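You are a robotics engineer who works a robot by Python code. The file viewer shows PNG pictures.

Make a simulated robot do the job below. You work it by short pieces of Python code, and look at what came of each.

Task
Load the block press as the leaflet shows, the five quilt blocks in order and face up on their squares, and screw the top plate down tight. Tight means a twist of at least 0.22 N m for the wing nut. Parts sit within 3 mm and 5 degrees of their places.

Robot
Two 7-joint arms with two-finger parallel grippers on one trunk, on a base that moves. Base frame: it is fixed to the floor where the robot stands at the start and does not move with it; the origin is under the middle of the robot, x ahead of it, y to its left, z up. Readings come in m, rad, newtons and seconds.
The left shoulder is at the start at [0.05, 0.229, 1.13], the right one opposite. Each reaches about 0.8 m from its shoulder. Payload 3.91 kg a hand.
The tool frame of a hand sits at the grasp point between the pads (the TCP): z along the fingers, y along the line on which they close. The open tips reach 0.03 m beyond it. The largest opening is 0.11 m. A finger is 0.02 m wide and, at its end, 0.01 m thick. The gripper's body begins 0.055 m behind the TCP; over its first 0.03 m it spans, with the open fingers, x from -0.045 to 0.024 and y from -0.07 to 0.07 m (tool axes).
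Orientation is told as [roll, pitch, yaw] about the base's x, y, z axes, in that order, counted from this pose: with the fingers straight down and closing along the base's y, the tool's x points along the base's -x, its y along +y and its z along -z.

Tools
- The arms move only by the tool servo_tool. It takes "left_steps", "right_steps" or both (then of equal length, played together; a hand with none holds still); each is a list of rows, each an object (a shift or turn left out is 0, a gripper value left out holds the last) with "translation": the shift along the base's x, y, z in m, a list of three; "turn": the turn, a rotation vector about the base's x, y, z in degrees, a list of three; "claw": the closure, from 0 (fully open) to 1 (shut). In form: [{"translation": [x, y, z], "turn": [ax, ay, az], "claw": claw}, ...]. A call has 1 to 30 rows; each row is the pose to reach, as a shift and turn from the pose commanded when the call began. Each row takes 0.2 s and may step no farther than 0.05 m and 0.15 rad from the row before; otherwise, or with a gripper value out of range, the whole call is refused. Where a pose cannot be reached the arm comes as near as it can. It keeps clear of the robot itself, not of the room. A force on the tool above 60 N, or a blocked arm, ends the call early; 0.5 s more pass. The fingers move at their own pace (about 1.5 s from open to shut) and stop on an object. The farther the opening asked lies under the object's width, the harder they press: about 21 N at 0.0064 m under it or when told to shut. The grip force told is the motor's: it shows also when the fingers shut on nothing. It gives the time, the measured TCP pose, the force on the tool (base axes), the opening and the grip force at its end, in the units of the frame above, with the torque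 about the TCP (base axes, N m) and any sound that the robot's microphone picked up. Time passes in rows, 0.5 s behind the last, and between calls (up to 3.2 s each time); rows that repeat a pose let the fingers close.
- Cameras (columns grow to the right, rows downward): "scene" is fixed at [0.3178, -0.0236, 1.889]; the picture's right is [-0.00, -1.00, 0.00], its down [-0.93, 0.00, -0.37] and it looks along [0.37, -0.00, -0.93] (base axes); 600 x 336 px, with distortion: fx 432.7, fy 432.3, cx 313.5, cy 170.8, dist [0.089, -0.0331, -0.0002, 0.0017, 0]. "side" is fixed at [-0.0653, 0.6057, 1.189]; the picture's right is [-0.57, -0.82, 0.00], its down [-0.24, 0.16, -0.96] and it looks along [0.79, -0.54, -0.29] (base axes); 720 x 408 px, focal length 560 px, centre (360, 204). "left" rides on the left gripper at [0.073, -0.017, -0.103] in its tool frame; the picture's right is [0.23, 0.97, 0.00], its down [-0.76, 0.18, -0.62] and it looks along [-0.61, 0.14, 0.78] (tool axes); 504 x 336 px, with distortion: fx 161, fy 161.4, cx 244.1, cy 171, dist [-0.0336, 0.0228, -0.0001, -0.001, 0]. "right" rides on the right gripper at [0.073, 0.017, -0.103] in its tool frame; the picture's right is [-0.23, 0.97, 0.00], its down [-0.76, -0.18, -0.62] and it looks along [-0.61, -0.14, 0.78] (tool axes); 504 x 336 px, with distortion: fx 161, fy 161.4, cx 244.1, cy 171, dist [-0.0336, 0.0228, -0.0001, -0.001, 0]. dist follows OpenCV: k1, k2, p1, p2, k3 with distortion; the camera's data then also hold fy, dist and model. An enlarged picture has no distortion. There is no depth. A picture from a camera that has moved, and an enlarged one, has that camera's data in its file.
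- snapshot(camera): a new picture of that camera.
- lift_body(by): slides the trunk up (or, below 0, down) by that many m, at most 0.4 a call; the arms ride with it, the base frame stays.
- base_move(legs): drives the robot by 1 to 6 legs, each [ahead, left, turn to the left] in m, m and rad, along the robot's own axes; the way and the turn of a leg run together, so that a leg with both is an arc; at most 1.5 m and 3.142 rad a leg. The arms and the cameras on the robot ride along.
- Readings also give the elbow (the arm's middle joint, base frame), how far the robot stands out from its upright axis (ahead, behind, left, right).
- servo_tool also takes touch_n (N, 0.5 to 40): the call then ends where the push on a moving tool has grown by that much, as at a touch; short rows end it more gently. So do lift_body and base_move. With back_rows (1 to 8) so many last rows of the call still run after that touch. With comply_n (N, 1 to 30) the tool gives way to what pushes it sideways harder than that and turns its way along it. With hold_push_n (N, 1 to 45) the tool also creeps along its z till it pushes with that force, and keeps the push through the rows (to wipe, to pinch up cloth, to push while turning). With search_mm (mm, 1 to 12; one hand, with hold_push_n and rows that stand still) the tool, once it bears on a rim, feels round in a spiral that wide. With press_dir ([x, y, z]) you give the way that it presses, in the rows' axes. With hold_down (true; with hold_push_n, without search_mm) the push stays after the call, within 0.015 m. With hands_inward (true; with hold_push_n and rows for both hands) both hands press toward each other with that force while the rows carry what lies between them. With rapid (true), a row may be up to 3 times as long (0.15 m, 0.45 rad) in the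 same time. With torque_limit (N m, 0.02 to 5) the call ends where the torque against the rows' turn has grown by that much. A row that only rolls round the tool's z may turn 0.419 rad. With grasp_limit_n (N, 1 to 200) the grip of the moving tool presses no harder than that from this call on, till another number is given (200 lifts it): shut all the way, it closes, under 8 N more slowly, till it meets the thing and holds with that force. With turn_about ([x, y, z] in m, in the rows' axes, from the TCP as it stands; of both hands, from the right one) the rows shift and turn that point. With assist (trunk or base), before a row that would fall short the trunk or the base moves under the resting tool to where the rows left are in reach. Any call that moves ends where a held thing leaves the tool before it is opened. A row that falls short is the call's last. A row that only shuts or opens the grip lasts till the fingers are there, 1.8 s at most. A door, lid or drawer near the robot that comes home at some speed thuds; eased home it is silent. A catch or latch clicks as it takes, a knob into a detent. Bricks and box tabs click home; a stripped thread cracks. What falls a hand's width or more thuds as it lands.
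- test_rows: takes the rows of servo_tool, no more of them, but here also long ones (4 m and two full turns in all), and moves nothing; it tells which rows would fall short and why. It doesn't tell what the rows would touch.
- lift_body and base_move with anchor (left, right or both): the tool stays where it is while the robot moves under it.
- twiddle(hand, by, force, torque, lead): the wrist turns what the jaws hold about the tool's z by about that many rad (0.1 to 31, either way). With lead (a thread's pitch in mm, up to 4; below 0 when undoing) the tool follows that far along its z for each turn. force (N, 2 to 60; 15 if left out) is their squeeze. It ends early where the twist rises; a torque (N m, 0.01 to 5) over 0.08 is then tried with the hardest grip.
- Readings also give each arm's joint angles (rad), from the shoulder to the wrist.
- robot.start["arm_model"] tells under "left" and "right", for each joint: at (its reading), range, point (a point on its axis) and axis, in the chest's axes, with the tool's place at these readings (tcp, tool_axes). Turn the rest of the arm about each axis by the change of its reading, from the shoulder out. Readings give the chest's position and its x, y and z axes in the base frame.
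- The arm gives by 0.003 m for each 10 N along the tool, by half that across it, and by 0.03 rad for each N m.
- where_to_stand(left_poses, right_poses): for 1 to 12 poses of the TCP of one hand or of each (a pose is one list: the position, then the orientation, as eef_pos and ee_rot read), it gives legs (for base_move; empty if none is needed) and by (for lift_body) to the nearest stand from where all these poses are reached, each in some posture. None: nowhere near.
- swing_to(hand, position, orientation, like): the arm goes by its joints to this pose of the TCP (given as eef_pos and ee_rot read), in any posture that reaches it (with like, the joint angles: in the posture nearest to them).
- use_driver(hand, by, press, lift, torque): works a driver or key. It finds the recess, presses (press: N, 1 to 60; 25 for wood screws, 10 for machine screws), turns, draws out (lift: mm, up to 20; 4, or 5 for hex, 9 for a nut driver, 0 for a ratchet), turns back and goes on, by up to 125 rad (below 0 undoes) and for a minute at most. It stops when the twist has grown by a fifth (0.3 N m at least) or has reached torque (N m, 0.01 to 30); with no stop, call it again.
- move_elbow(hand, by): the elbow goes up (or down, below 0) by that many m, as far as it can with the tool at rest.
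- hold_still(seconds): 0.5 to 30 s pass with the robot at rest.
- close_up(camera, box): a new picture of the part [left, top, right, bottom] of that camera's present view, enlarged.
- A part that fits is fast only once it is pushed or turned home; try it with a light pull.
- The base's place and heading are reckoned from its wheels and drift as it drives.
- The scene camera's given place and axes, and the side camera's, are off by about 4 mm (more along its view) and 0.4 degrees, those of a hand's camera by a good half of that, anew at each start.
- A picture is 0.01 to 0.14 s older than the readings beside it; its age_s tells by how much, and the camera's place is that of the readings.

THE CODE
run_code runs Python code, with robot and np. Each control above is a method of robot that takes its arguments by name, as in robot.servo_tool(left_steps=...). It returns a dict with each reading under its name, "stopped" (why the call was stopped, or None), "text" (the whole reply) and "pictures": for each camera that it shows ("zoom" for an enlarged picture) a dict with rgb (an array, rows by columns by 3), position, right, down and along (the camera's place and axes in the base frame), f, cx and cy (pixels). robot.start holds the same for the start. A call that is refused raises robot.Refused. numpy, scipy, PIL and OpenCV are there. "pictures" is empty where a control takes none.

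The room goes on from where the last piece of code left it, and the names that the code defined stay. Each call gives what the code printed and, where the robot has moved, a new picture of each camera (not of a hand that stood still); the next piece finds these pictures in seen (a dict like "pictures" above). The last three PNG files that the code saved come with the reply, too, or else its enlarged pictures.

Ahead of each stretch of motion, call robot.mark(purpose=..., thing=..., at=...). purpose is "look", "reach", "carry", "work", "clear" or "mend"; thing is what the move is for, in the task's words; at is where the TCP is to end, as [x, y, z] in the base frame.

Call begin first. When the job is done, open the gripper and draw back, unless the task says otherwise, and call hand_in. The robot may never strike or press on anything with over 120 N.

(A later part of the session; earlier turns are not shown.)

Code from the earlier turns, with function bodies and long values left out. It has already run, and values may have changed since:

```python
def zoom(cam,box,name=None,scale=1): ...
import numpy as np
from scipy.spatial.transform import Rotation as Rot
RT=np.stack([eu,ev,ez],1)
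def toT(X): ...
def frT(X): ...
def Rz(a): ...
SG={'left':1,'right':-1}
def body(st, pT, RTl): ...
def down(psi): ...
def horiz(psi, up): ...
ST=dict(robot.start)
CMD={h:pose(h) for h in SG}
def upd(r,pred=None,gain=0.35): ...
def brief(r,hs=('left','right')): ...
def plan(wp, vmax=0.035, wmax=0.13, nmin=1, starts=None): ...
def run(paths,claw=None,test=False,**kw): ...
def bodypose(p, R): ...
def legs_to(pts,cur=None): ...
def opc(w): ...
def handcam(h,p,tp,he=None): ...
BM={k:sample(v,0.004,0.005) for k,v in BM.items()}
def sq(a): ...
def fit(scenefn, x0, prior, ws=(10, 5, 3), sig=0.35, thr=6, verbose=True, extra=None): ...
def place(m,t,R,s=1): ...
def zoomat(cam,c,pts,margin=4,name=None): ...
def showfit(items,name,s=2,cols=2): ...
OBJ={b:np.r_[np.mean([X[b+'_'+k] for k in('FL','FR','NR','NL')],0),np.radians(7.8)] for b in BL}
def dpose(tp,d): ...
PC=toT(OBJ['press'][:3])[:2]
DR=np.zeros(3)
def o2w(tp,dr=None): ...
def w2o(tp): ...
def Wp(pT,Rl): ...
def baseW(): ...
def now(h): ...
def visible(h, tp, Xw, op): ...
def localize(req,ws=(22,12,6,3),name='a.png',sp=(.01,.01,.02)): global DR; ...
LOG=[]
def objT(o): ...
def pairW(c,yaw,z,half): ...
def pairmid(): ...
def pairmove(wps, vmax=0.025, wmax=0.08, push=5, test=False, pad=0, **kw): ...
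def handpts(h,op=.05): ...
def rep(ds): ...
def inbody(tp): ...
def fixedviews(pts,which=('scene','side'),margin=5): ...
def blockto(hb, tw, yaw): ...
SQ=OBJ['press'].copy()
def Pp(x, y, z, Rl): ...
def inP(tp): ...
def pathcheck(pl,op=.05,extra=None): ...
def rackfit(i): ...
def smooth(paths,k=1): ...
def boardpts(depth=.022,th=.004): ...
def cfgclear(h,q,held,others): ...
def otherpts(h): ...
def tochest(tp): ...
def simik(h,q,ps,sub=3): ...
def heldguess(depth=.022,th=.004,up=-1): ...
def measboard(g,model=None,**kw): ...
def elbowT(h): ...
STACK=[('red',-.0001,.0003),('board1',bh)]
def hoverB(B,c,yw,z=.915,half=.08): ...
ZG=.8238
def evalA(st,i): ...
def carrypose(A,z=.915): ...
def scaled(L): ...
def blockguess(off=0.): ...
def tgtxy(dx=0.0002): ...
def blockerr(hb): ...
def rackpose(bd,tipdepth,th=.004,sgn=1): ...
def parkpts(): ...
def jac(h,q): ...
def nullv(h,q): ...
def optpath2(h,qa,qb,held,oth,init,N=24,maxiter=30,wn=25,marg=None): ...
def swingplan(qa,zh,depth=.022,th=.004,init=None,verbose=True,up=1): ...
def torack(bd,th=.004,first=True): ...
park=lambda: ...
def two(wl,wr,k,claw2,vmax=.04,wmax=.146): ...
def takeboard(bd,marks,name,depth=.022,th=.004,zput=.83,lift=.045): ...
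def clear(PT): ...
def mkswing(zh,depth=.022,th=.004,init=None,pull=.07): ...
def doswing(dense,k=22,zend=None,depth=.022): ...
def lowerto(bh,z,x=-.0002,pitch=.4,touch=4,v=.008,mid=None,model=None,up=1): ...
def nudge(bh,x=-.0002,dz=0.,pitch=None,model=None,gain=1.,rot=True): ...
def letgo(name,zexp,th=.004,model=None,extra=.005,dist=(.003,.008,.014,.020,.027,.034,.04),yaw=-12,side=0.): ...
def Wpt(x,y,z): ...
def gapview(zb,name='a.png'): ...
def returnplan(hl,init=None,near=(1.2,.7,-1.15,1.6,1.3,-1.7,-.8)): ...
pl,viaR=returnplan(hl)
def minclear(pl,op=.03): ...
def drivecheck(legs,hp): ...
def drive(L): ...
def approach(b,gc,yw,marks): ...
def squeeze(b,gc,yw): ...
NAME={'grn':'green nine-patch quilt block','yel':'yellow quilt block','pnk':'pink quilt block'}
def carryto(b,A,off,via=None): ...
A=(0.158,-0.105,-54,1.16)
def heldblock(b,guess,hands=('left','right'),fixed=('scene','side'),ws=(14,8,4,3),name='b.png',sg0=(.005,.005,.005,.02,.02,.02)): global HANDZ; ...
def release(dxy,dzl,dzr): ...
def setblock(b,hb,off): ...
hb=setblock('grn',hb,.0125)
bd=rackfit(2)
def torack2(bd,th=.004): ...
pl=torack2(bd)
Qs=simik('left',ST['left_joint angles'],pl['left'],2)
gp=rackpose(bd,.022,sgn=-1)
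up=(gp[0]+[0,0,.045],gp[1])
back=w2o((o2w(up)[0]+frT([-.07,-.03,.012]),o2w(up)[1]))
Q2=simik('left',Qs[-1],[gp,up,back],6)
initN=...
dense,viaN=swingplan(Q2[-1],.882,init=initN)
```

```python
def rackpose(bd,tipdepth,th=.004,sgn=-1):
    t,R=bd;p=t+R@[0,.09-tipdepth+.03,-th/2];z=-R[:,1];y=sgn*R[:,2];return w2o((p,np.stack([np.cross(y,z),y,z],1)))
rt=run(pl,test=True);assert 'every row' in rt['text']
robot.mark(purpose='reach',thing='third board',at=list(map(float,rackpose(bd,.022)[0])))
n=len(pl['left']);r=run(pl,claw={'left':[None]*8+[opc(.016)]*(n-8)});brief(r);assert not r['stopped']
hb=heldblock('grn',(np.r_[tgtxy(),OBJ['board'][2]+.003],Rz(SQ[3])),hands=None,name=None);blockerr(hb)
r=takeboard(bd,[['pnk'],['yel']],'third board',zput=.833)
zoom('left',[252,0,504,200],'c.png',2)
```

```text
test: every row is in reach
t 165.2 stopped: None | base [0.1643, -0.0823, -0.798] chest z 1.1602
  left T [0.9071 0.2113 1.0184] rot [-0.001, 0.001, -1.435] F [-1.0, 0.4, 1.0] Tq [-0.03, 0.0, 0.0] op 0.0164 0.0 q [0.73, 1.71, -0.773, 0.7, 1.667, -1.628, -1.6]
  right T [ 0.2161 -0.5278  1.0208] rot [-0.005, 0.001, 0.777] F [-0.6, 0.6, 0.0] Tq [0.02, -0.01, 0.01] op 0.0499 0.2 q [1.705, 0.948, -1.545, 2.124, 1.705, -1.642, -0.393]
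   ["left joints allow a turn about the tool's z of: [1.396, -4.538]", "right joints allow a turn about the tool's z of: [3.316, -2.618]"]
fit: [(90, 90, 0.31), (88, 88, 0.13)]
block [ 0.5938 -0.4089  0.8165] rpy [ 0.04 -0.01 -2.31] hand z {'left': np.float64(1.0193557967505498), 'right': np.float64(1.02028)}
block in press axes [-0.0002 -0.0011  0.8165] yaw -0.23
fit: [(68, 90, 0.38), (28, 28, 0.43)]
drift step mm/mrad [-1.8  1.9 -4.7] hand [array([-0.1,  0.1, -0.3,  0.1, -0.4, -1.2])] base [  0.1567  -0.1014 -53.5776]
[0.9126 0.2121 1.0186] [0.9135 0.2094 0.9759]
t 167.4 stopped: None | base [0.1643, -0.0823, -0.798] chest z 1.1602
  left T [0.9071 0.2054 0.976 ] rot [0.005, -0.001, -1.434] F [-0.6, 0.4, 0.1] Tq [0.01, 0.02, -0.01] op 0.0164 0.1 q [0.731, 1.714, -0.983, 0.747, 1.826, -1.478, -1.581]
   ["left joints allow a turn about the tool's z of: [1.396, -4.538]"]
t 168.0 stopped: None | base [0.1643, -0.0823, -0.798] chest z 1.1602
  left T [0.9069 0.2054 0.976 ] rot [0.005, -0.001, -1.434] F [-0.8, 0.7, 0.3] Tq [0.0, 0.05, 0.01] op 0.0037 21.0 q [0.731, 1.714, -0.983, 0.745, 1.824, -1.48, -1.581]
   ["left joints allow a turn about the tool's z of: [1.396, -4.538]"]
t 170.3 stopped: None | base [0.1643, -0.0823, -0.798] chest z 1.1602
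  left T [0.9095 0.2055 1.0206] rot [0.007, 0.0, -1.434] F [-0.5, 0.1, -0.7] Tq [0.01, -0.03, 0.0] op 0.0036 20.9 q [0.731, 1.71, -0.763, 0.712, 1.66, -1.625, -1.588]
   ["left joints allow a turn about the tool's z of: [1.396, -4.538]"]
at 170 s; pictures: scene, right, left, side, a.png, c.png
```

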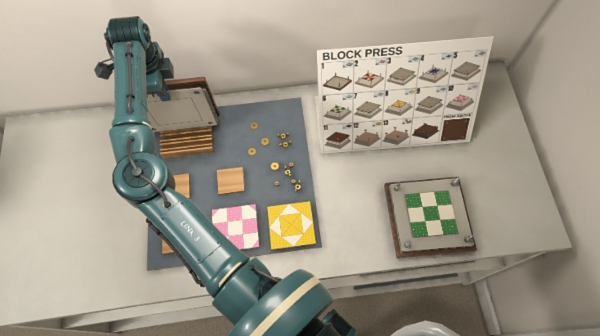

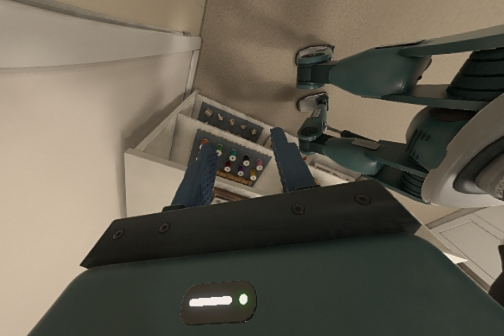

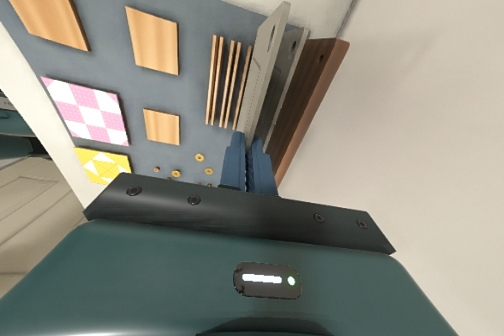

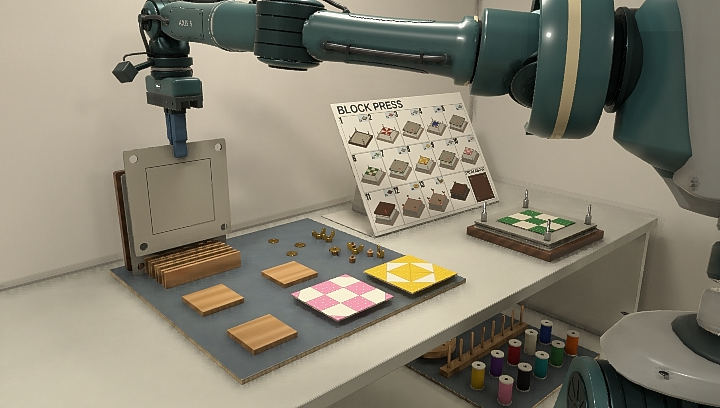

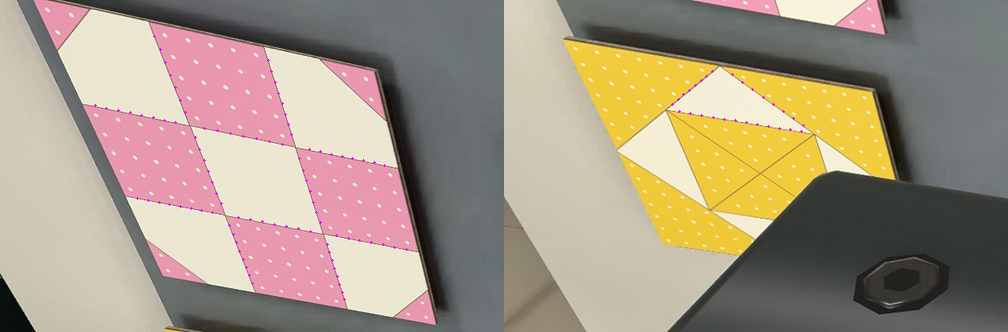

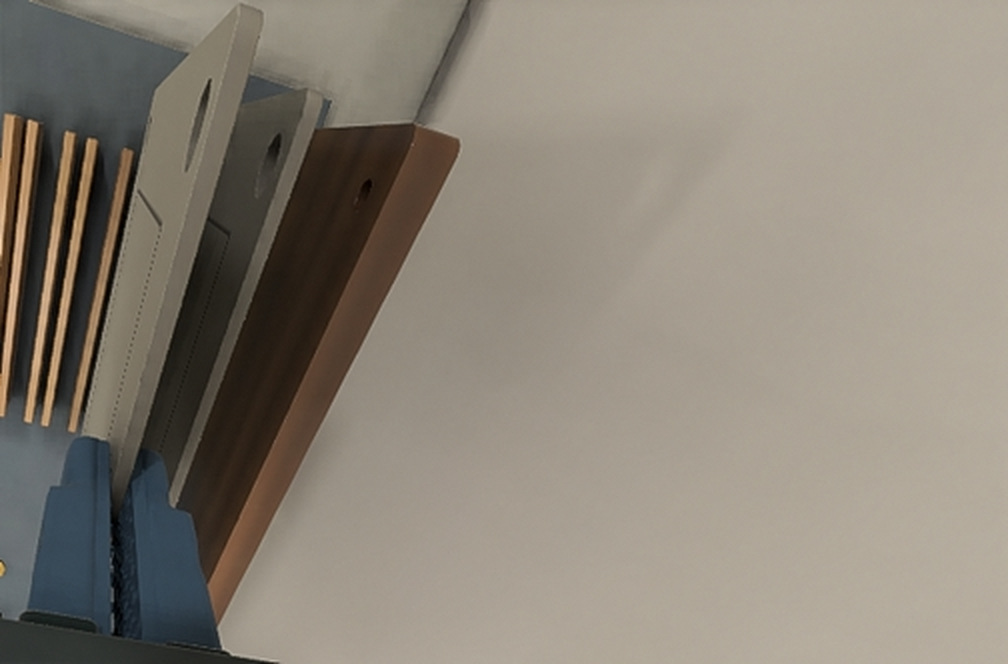

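```python
def doswing1(dense,zend,depth=.022,th=.004):
    for vm in(.038,.041,.044,.047,.049):
        pl=smooth(plan({'left':dense},vmax=vm,wmax=.147))
        if len(pl['left'])<=30: break
    print(len(pl['left']),vm)
    Qs=simik('left',ST['left_joint angles'],pl['left'],2);held=np.r_[handpts('left',th)[::2],boardpts(depth,th)];oth=otherpts('right')
    ds=[cfgclear('left',q,held,oth) for q in Qs];rep(ds[2:]);print(Qs[-1].round(2))
    rt=run({'left':pl['left'][1::2]+[pl['left'][-1],Pp(-.12+depth,0,zend,horiz(0,1))]},test=True);assert 'every row' in rt['text']
    assert min(d['arm'] for d in ds)>.03 and min(d['leaf'] for d in ds)>.035
    if len(pl['left'])<=30:
        rt=run(pl,test=True);assert 'every row' in rt['text'];r=run(pl)
    else: return doswing(dense,zend=zend,depth=depth)
    brief(r,['left']);print('elbow',elbowT('left'))
dense,viaN,back=mkswing(.878,init=viaN)
res_=doswing1(dense,.833)
g=heldguess(.022,up=1);bh=measboard(g,ws=(16,10,5,3))
```

```text
cost 24.79116319134095
[0.83 0.03 1.08] [ 0.05 -0.03 -1.  ] [ 0.74  1.91 -0.69  1.53  1.81 -1.6  -1.05] [0.58 0.21 1.24] {'rack': 0.076, 'leaf': 0.104, 'table': 0.057, 'studs': 0.31, 'wall': 0.143, 'arm': 0.161, 'self': 0.397, 'other': 0.685}
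[ 0.79 -0.07  1.11] [ 0.15 -0.1  -0.98] [ 0.68  1.76 -0.38  1.77  1.7  -1.68 -0.82] [0.61 0.19 1.21] {'rack': 0.148, 'leaf': 0.079, 'table': 0.087, 'studs': 0.207, 'wall': 0.193, 'arm': 0.223, 'self': 0.328, 'other': 0.582}
[ 0.74 -0.16  1.11] [ 0.24 -0.28 -0.93] [ 0.69  1.59 -0.26  2.01  1.58 -1.62 -0.67] [0.63 0.17 1.17] {'rack': 0.262, 'leaf': 0.06, 'table': 0.091, 'studs': 0.12, 'wall': 0.216, 'arm': 0.292, 'self': 0.252, 'other': 0.479}
[ 0.7  -0.25  1.1 ] [ 0.3  -0.55 -0.78] [ 0.68  1.38 -0.29  2.18  1.33 -1.41 -0.59] [0.65 0.13 1.12] {'rack': 0.358, 'leaf': 0.065, 'table': 0.115, 'studs': 0.121, 'wall': 0.229, 'arm': 0.26, 'self': 0.203, 'other': 0.391}
[ 0.69 -0.34  1.07] [ 0.36 -0.77 -0.52] [ 0.6   1.15 -0.4   2.21  0.84 -1.11 -0.55] [0.65 0.09 1.06] {'rack': 0.403, 'leaf': 0.061, 'table': 0.136, 'studs': 0.144, 'wall': 0.217, 'arm': 0.197, 'self': 0.192, 'other': 0.336}
[ 0.67 -0.41  1.04] [ 0.45 -0.85 -0.25] [ 0.5   0.84 -0.52  2.12  0.21 -0.92 -0.5 ] [0.62 0.03 0.98] {'rack': 0.456, 'leaf': 0.062, 'table': 0.155, 'studs': 0.137, 'wall': 0.159, 'arm': 0.118, 'self': 0.19, 'other': 0.3}
[ 0.64 -0.47  1.02] [ 0.62 -0.78 -0.09] [ 0.48  0.46 -0.63  1.98 -0.4  -1.01 -0.42] [ 0.56 -0.05  0.92] {'rack': 0.538, 'leaf': 0.079, 'table': 0.141, 'studs': 0.105, 'wall': 0.105, 'arm': 0.054, 'self': 0.208, 'other': 0.255}
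[ 0.59 -0.49  1.  ] [ 0.82 -0.57 -0.04] [ 0.48  0.14 -0.75  1.81 -0.89 -1.27 -0.3 ] [ 0.49 -0.11  0.89] {'rack': 0.604, 'leaf': 0.104, 'table': 0.123, 'studs': 0.084, 'wall': 0.105, 'arm': 0.05, 'self': 0.196, 'other': 0.153}
[ 0.54 -0.46  0.95] [ 0.95 -0.3  -0.05] [ 0.41 -0.02 -0.84  1.62 -1.2  -1.56 -0.2 ] [ 0.43 -0.13  0.88] {'rack': 0.583, 'leaf': 0.117, 'table': 0.071, 'studs': 0.041, 'wall': 0.169, 'arm': 0.046, 'self': 0.17, 'other': 0.087}
[ 0.5  -0.4   0.88] [ 1.   -0.04 -0.  ] [ 0.28 -0.09 -0.93  1.43 -1.43 -1.83 -0.1 ] [ 0.39 -0.11  0.87] {'rack': 0.503, 'leaf': 0.148, 'table': 0.008, 'studs': 0.021, 'wall': 0.274, 'arm': 0.056, 'self': 0.127, 'other': 0.089}
30 0.041
{'rack': 0.066, 'leaf': 0.057, 'table': 0.007, 'studs': 0.021, 'wall': 0.1, 'arm': 0.043, 'self': 0.127, 'other': 0.072}
[ 0.3  -0.08 -0.95  1.43 -1.4  -1.86 -0.1 ]
test: every row is in reach
test: every row is in reach
t 176.6 stopped: None | base [0.1643, -0.0823, -0.798] chest z 1.1603
  left T [ 0.49   -0.4045  0.8776] rot [1.572, 0.002, -1.466] F [0.4, -0.3, -1.1] Tq [-0.03, 0.05, -0.03] op 0.0036 21.0 q [0.305, -0.068, -0.972, 1.433, -1.384, -1.876, -0.094]
   ["left joints allow a turn about the tool's z of: [2.793, -0.349]"]
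elbow [ 0.4026 -0.1121  0.8685]
fit: [(187, 190, 0.19), (75, 82, 0.21)]
board in press axes [0.0022 0.0021 0.8792] rpy [0.22 0.55 0.31]
at 177 s; pictures: scene, left, side, b.png
```

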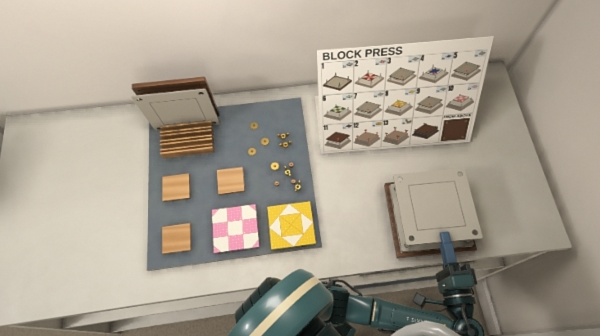

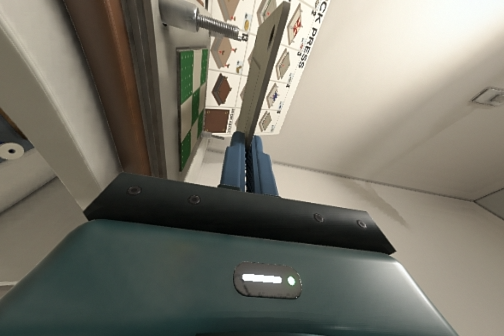

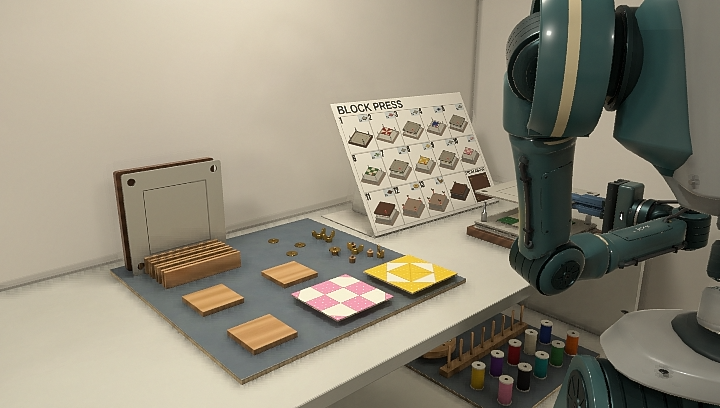

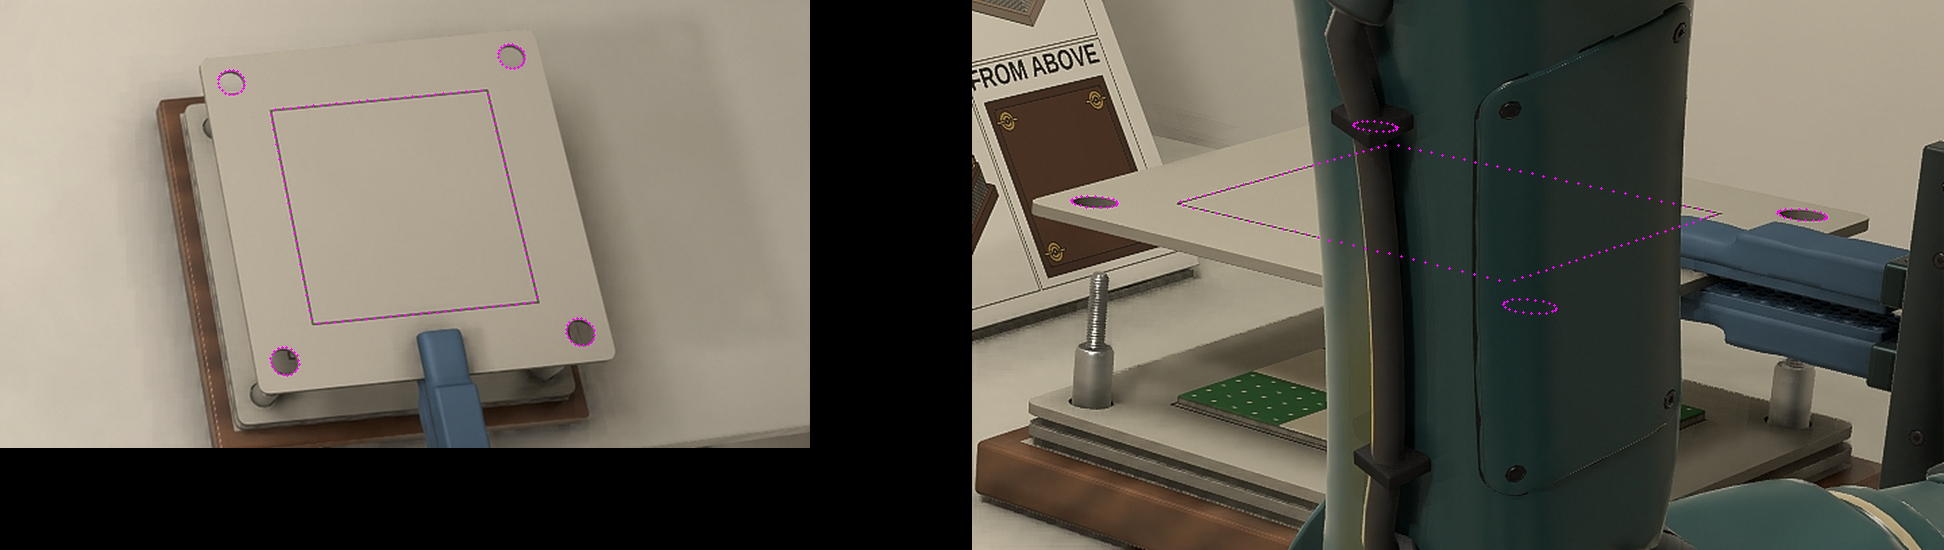

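```python
def err2(bh): 
    e=Rz(SQ[3]).T@(bh[0]-[SQ[0],SQ[1],0]);y=(Rot.from_matrix(bh[1]).as_euler('xyz')[2]-SQ[3]);return np.hypot(e[0]+.0002,e[1]-.0001)+abs(y)*.1
bh,r=lowerto(bh,.840,mid=.864)
print(err2(bh))
if err2(bh)>.0009: bh=nudge(bh,gain=.65,rot=False);print(err2(bh))
if err2(bh)<=.001:
    r=upd(robot.lift_body(by=float(.8322-bh[0][2]),touch_n=4));brief(r,['left'])
    bh=measboard((np.r_[bh[0][:2],.8325],bh[1]),ws=(14,8,5,3))
```

```text
test: every row is in reach
t 178.9 stopped: None | base [0.1643, -0.0823, -0.798] chest z 1.1599
  left T [ 0.4882 -0.4067  0.8388] rot [1.576, 0.001, -1.477] F [-0.8, -0.2, -0.9] Tq [-0.03, 0.08, 0.01] op 0.0036 21.0 q [0.3, -0.079, -0.993, 1.295, -1.354, -1.864, 0.044]
   ["left joints allow a turn about the tool's z of: [2.967, -0.175]"]
elbow [ 0.3987 -0.1172  0.8713]
fit: [(185, 192, 0.2), (78, 81, 0.2)]
board in press axes [-0.     -0.0001  0.8405] rpy [ 0.16  0.12 -0.13]
0.0004959559027964989
t 180.1 stopped: None | base [0.1643, -0.0823, -0.798] chest z 1.1534
  left T [ 0.49   -0.4076  0.8307] rot [1.576, 0.0, -1.477] F [0.0, -0.4, -1.1] Tq [-0.01, 0.08, -0.02] op 0.0036 20.7 q [0.309, -0.075, -1.005, 1.292, -1.34, -1.871, 0.049]
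fit: [(177, 191, 0.2), (73, 83, 0.23)]
board in press axes [ 0.0005 -0.0002  0.8326] rpy [ 0.15  0.17 -0.1 ]
at 180 s; pictures: scene, right, left, side, b.png
```

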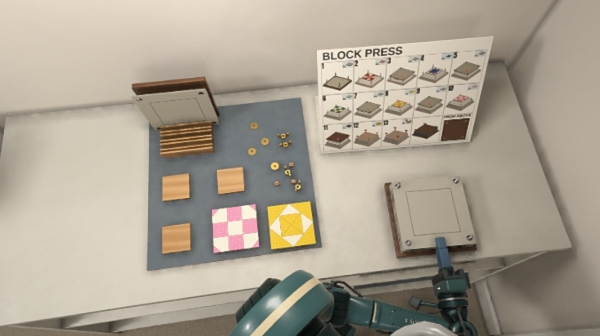

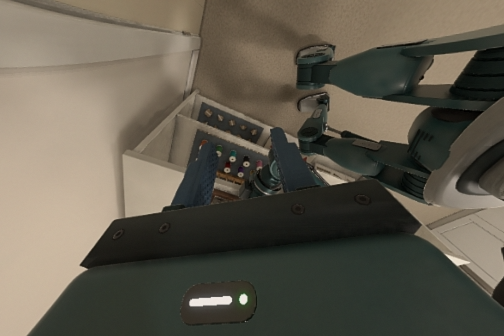

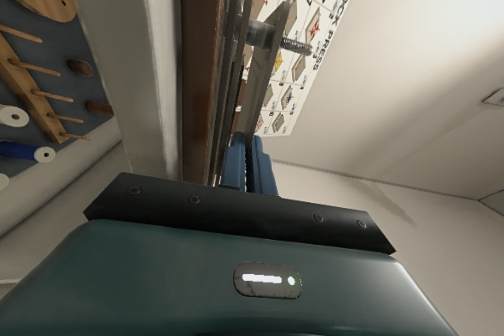

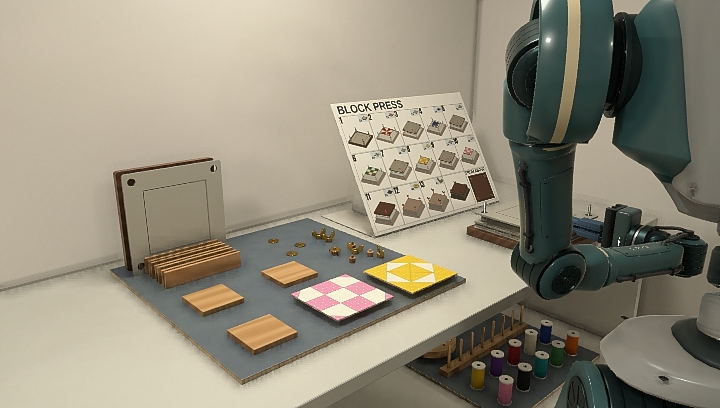

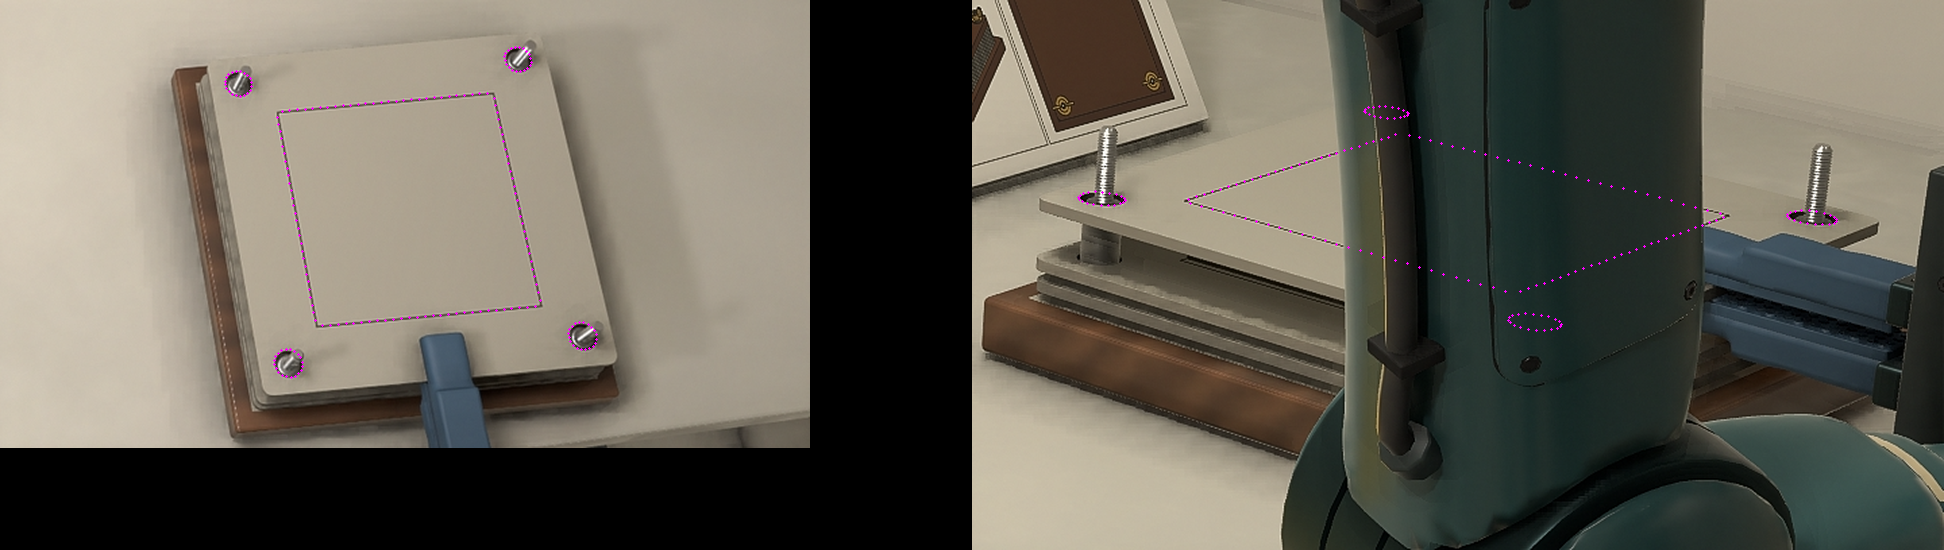

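```python
import inspect
bh=letgo('third board',.8205)
OBJ['board']=np.r_[bh[0],Rot.from_matrix(bh[1]).as_euler('xyz')[2]];print(OBJ['board'],err2(bh))
gapview(.8165,'b.png')
```

```text
test: every row is in reach
t 180.7 stopped: None | base [0.1643, -0.0823, -0.798] chest z 1.1534
  left T [ 0.4901 -0.4076  0.8306] rot [1.574, 0.001, -1.477] F [0.5, 0.2, -0.1] Tq [-0.04, 0.0, 0.0] op 0.0092 0.0 q [0.309, -0.075, -1.004, 1.292, -1.34, -1.871, 0.049]
   ["left joints allow a turn about the tool's z of: [2.967, -0.175]"]
t 182.4 stopped: None | base [0.1643, -0.0823, -0.798] chest z 1.152
  left T [ 0.4486 -0.4068  0.8317] rot [1.574, -0.003, -1.685] F [0.5, 0.3, -0.2] Tq [-0.01, -0.03, 0.01] op 0.0091 0.2 q [0.257, -0.012, -1.134, 1.435, -1.342, -1.803, 0.016]
   ["left joints allow a turn about the tool's z of: [2.967, 0.0]"]
fit: [(165, 187, 0.15), (60, 67, 0.15)]
board in press axes [-0.0007 -0.0004  0.8202] rpy [ 0.27  0.28 -0.01]
[ 0.6429 -0.3244  0.8202  0.099 ] 0.0007482724046151482
at 182 s; pictures: scene, left, side, b.png
```

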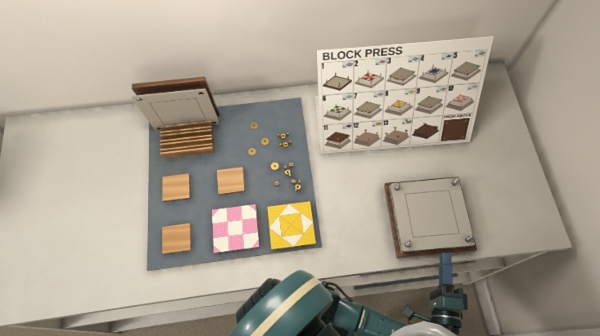

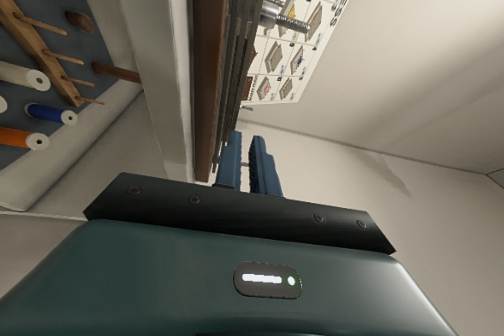

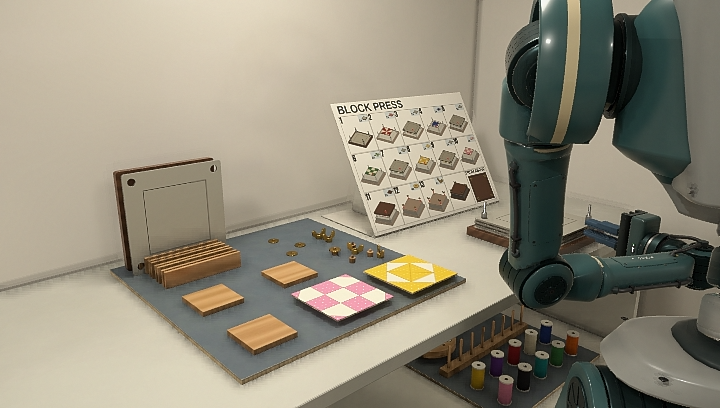

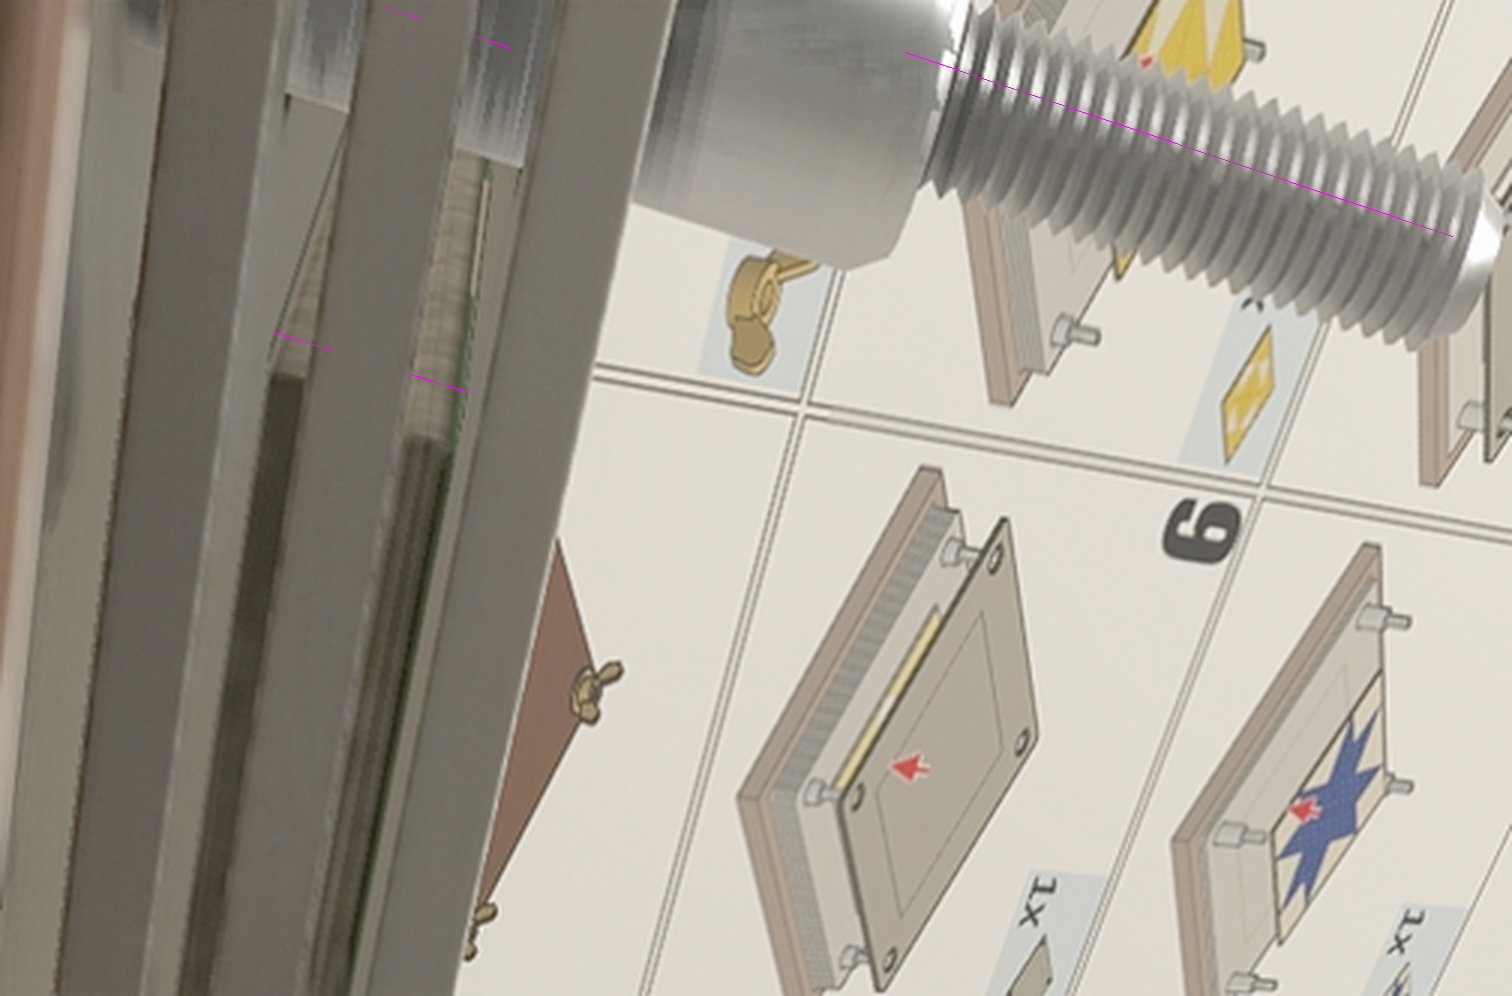

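```python
b='yel';c,yw=objT(b);gc=c[:2];B=(.115,-.115,-11.)
print(c,yw,body((*B,0),c,np.eye(3))[0],baseW())
hl,hr=hoverB(B,gc,yw,.93)
plL,viaR=returnplan(hl,viaR)
n=len(plL['left'])
plR=plan({'right':[hr]},nmin=n);print(n,len(plR['right']))
pl={'left':plL['left'],'right':plR['right']}
pathcheck(pl);print(minclear(pl))
rt=run(pl,test=True)
print(toT(o2w(hl)[0]),toT(o2w(hr)[0]))
```

```text
[ 0.6147 -0.0492  0.8001] 0.04825630042998996 [0.4779 0.1599 0.8001] [  0.1567  -0.1014 -53.5776]
cost 10.18833050440172
[ 0.45 -0.41  0.84] [ 0.96 -0.27 -0.01] [ 0.27 -0.02 -1.13  1.43 -1.33 -1.78  0.01] [ 0.4  -0.09  0.86] {'leaf': 0.322, 'table': -0.003, 'studs': 0.054, 'arm': 0.038, 'other': 0.135}
[ 0.44 -0.48  0.87] [ 0.86 -0.5  -0.1 ] [ 0.36 -0.05 -1.11  1.5  -1.17 -1.55  0.  ] [ 0.41 -0.12  0.87] {'leaf': 0.34, 'table': 0.031, 'studs': 0.046, 'arm': 0.041, 'other': 0.097}
[ 0.46 -0.53  0.9 ] [ 0.59 -0.78 -0.21] [ 0.45  0.09 -1.01  1.68 -0.77 -1.18 -0.1 ] [ 0.47 -0.11  0.88] {'leaf': 0.328, 'table': 0.03, 'studs': 0.066, 'arm': 0.036, 'other': 0.117}
[ 0.52 -0.53  0.91] [ 0.27 -0.86 -0.43] [ 0.59  0.38 -0.89  1.84 -0.   -0.99 -0.36] [ 0.56 -0.09  0.92] {'leaf': 0.263, 'table': 0.06, 'studs': 0.042, 'arm': 0.052, 'other': 0.181}
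[ 0.57 -0.5   0.91] [ 0.12 -0.66 -0.74] [ 0.78  0.5  -0.84  1.77  0.61 -1.25 -0.55] [ 0.6  -0.09  0.96] {'leaf': 0.227, 'table': 0.069, 'studs': 0.039, 'arm': 0.099, 'other': 0.231}
[ 0.6  -0.42  0.91] [ 0.05 -0.32 -0.95] [ 0.87  0.61 -0.79  1.76  0.94 -1.64 -0.6 ] [ 0.63 -0.07  0.99] {'leaf': 0.201, 'table': 0.071, 'studs': 0.063, 'arm': 0.131, 'other': 0.28}
[ 0.62 -0.34  0.93] [-0.   -0.04 -1.  ] [ 0.9   0.71 -0.77  1.78  1.12 -1.92 -0.6 ] [ 0.64 -0.05  1.01] {'leaf': 0.192, 'table': 0.086, 'studs': 0.046, 'arm': 0.15, 'other': 0.319}
20 [ 0.9   0.73 -0.76  1.79  1.15 -1.94 -0.6 ]
20 20
left {'rack': 0.429, 'leaf': 0.186, 'table': 0.017, 'studs': 0.018, 'wall': 0.207}
right {'rack': 0.658, 'leaf': 0.277, 'table': 0.119, 'studs': 0.044, 'wall': 0.173}
0.018348627507431953
test: every row is in reach
[ 0.6232 -0.332   0.93  ] [ 0.5151 -0.45    0.93  ]
at 182 s; pictures: scene, side
```

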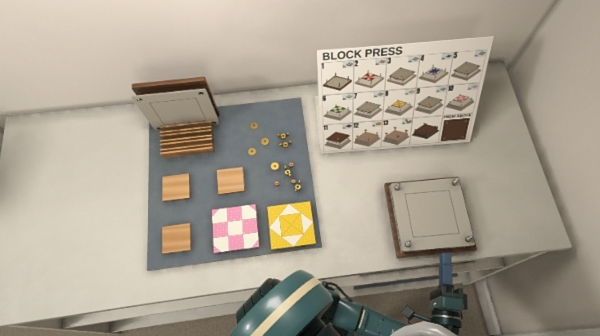

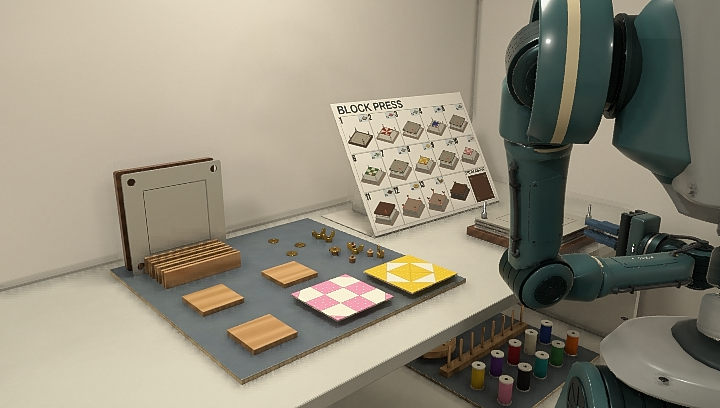

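```python
pl={'left':plL['left']}
rt=run(pl,test=True);assert 'every row' in rt['text']
robot.mark(purpose='reach',thing=NAME[b],at=list(map(float,pairW(gc,yw,ZG,.067)[0][0])))
r=run(pl,claw={'left':[opc(.009)]*7+[opc(.05)]*(n-7)});brief(r);assert not r['stopped']
L=legs_to([B],baseW());print(L);k_,m_=drivecheck(L,{h:inbody(CMD[h]) for h in SG});assert k_>.035 and m_>.025
r=drive(L);brief(r);print(baseW())
LOG.append(localize({'left':[['yel','pnk']]},ws=(30,16,8,4,3),sp=(.01,.01,.03)))
```

```text
test: every row is in reach
t 186.9 stopped: None | base [0.1643, -0.0824, -0.798] chest z 1.1517
  left T [ 0.6192 -0.3315  0.9303] rot [-0.001, -0.012, -2.173] F [-0.4, 0.5, -0.3] Tq [0.0, 0.04, 0.0] op 0.0491 0.0 q [1.023, 0.813, -0.937, 1.799, 1.257, -1.84, -0.552]
  right T [ 0.2152 -0.5282  1.0131] rot [-0.004, 0.001, 0.777] F [-0.2, 0.1, 0.0] Tq [0.02, -0.01, 0.01] op 0.0499 0.1 q [1.709, 0.948, -1.55, 2.126, 1.705, -1.639, -0.393]
   ["left joints allow a turn about the tool's z of: [2.443, -3.491]"]
[[-0.02867648919855548, -0.034498843803801284, 0.7431200168602355]]
{'rack': 0.254, 'leaf': 0.162, 'table': 0.097, 'studs': 0.045, 'wall': 0.139}
knee clearance 0.061
t 189.3 stopped: None | base [0.1232, -0.0997, -0.056] chest z 1.151
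  left T [0.608  0.0312 0.9309] rot [0.002, -0.014, -1.431] F [-0.3, -0.4, -0.3] Tq [0.0, 0.01, 0.0] op 0.0491 0.1 q [1.023, 0.812, -0.937, 1.799, 1.255, -1.84, -0.553]
  right T [ 0.4431 -0.3866  1.0122] rot [-0.005, 0.0, 1.52] F [0.5, 0.8, 0.3] Tq [-0.03, -0.02, 0.02] op 0.0499 0.2 q [1.709, 0.948, -1.552, 2.126, 1.705, -1.639, -0.393]
[  0.1136  -0.113  -11.0642]
fit: [(91, 93, 0.31), (83, 89, 0.5)]
drift step mm/mrad [ 2.5 -3.  18.9] hand [array([ 0. , -0. , -0.1, -1.1, -0.1,  0.1])] base [ 0.1157 -0.1163 -9.9816]
at 189 s; pictures: scene, right, left, side, a.png
```

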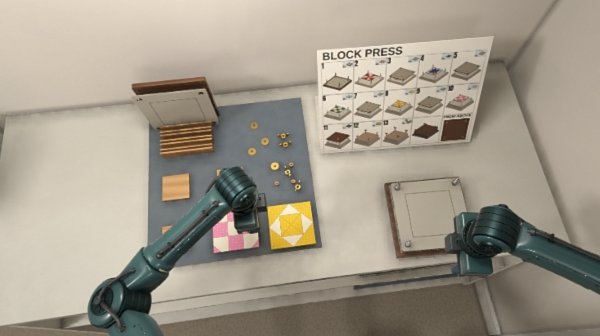

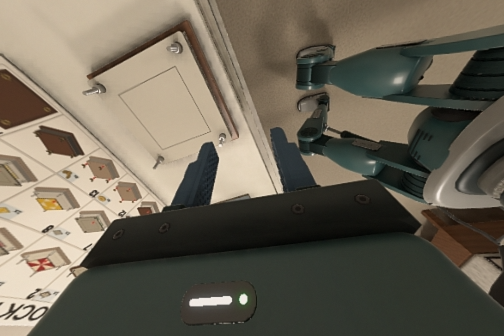

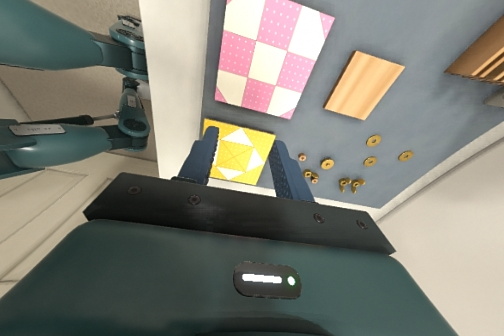

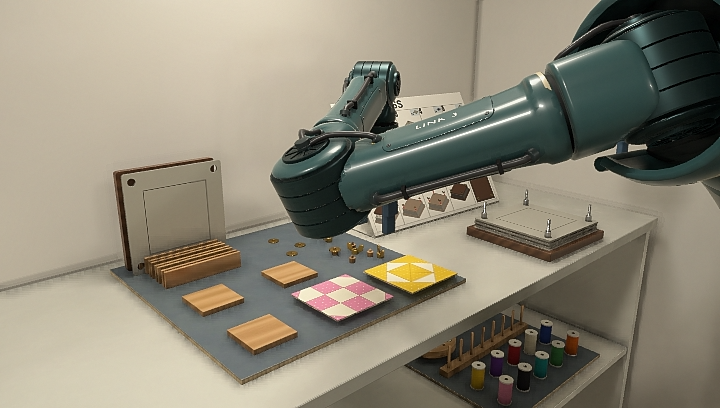

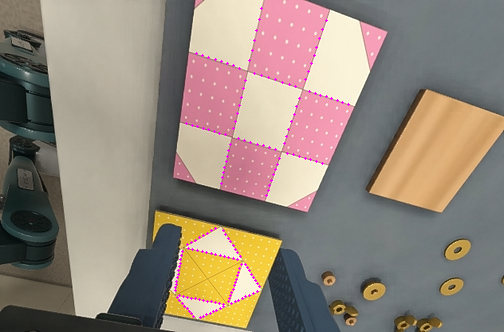

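```python
a=pairW(gc,yw,.88,.076);b_=pairW(gc,yw,.843,.073)
pl=smooth(plan({'left':[a[0],b_[0]],'right':[a[1],b_[1]]},vmax=.03));pathcheck(pl)
ok=min(min(clear(toT(handpts('right',.05)@o2w(tp)[1].T+o2w(tp)[0]))[k] for k in('studs','leaf')) for tp in pl['right']);print(ok);assert ok>.03
approach(b,gc,yw,{'left':[['yel','pnk']],'right':[['yel']]})
```

```text
left {'rack': 0.256, 'leaf': 0.214, 'table': 0.01, 'studs': 0.307, 'wall': 0.36}
right {'rack': 0.317, 'leaf': 0.164, 'table': 0.01, 'studs': 0.082, 'wall': 0.285}
0.08155393253320994
left {'rack': 0.256, 'leaf': 0.214, 'table': 0.01, 'studs': 0.307, 'wall': 0.36}
right {'rack': 0.317, 'leaf': 0.164, 'table': 0.01, 'studs': 0.082, 'wall': 0.285}
test: every row is in reach
t 193.6 stopped: None | base [0.1231, -0.0997, -0.056] chest z 1.1539
  left T [0.6102 0.0177 0.8431] rot [0.002, -0.012, -1.448] F [0.3, 0.0, 0.5] Tq [0.0, -0.04, 0.0] op 0.0491 0.2 q [0.934, 0.775, -1.082, 1.703, 1.141, -1.625, -0.59]
  right T [ 0.6087 -0.1313  0.8442] rot [0.003, -0.013, 1.686] F [-0.1, 0.1, -0.6] Tq [-0.02, 0.0, 0.03] op 0.0499 0.0 q [1.375, -0.094, -1.689, 1.025, 1.463, -1.377, -0.602]
   ["left joints allow a turn about the tool's z of: [2.443, -3.84]", "right joints allow a turn about the tool's z of: [3.665, -2.269]"]
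fit: [(37, 37, 0.24), (59, 74, 0.46), (34, 38, 0.26)]
drift step mm/mrad [-0.9  0.3 -1.6] hand [array([ 0.6,  0.1, -0.1, -0.4,  0. , -0.2]), array([-0.8, -0. ,  1.3,  0.6,  0.4, -0.1])] base [  0.1148  -0.1159 -10.0712]
left [0.6155 0.0248 0.8429] [  0.1004  -0.7029 -89.8332] vs wish [ 1.5  1.4 -0.1]
right [ 0.6135 -0.1239  0.8451] [ 0.1346 -0.7479 89.811 ] vs wish [-0.5 -1.3  2.1]
at 194 s; pictures: scene, right, left, side, a.png
```

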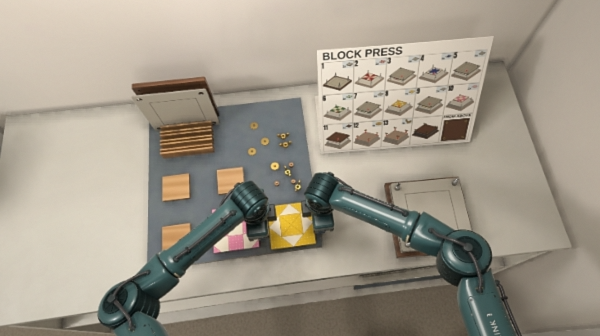

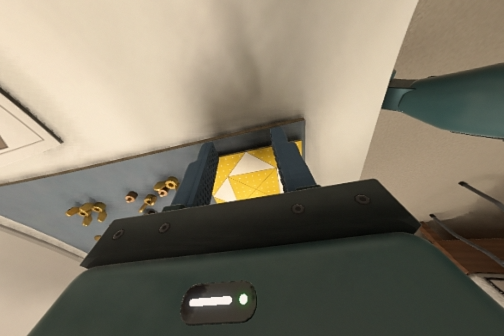

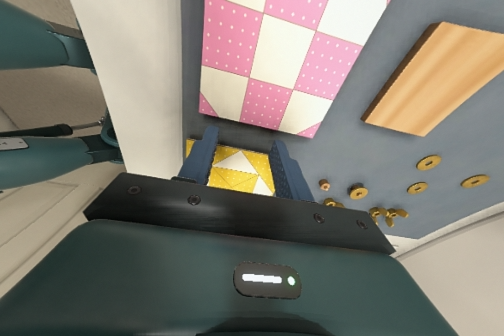

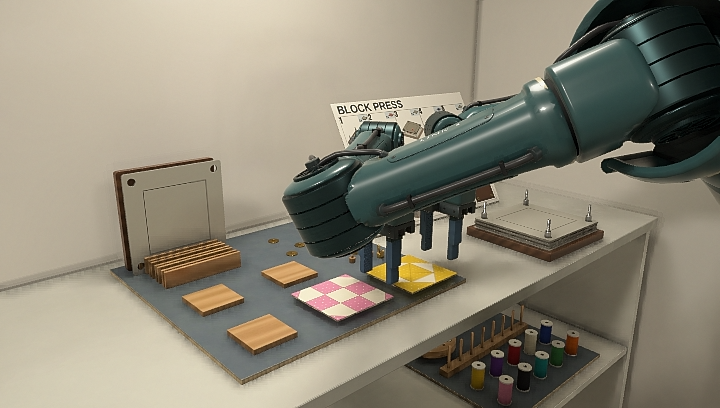

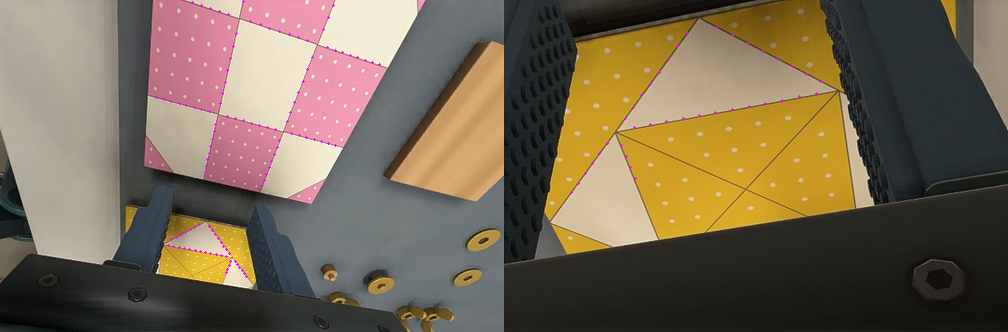

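```python
hb=squeeze(b,gc,yw)
```

```text
t 196.6 stopped: None | base [0.1231, -0.0997, -0.056] chest z 1.1539
  left T [0.6096 0.0096 0.8247] rot [0.001, 0.009, -1.45] F [-2.4, 12.7, 1.2] Tq [0.35, -0.08, -0.02] op 0.0496 0.1 q [0.915, 0.738, -1.107, 1.669, 1.098, -1.609, -0.583]
  right T [ 0.6119 -0.122   0.8248] rot [0.004, 0.005, 1.693] F [1.1, -12.3, 1.8] Tq [-0.32, 0.05, 0.07] op 0.0501 0.8 q [1.335, -0.155, -1.702, 0.922, 1.436, -1.365, -0.641]
   ["left joints allow a turn about the tool's z of: [2.443, -3.84]", "right joints allow a turn about the tool's z of: [3.665, -2.269]"]
left [0.6146 0.0168 0.8252] [  0.0677   0.529  -89.8784]
right [ 0.6177 -0.1156  0.8245] [ 0.1422  0.3219 90.0931]
fit: [(64, 89, 0.63), (68, 86, 0.37), (31, 32, 0.05), (29, 29, 0.06)]
block [ 0.6152 -0.0493  0.7999] rpy [0.15 0.01 0.08] hand z {'left': np.float64(0.8258708340030728), 'right': np.float64(0.8257948708905194)}
at 197 s; pictures: scene, right, left, side, b.png
```

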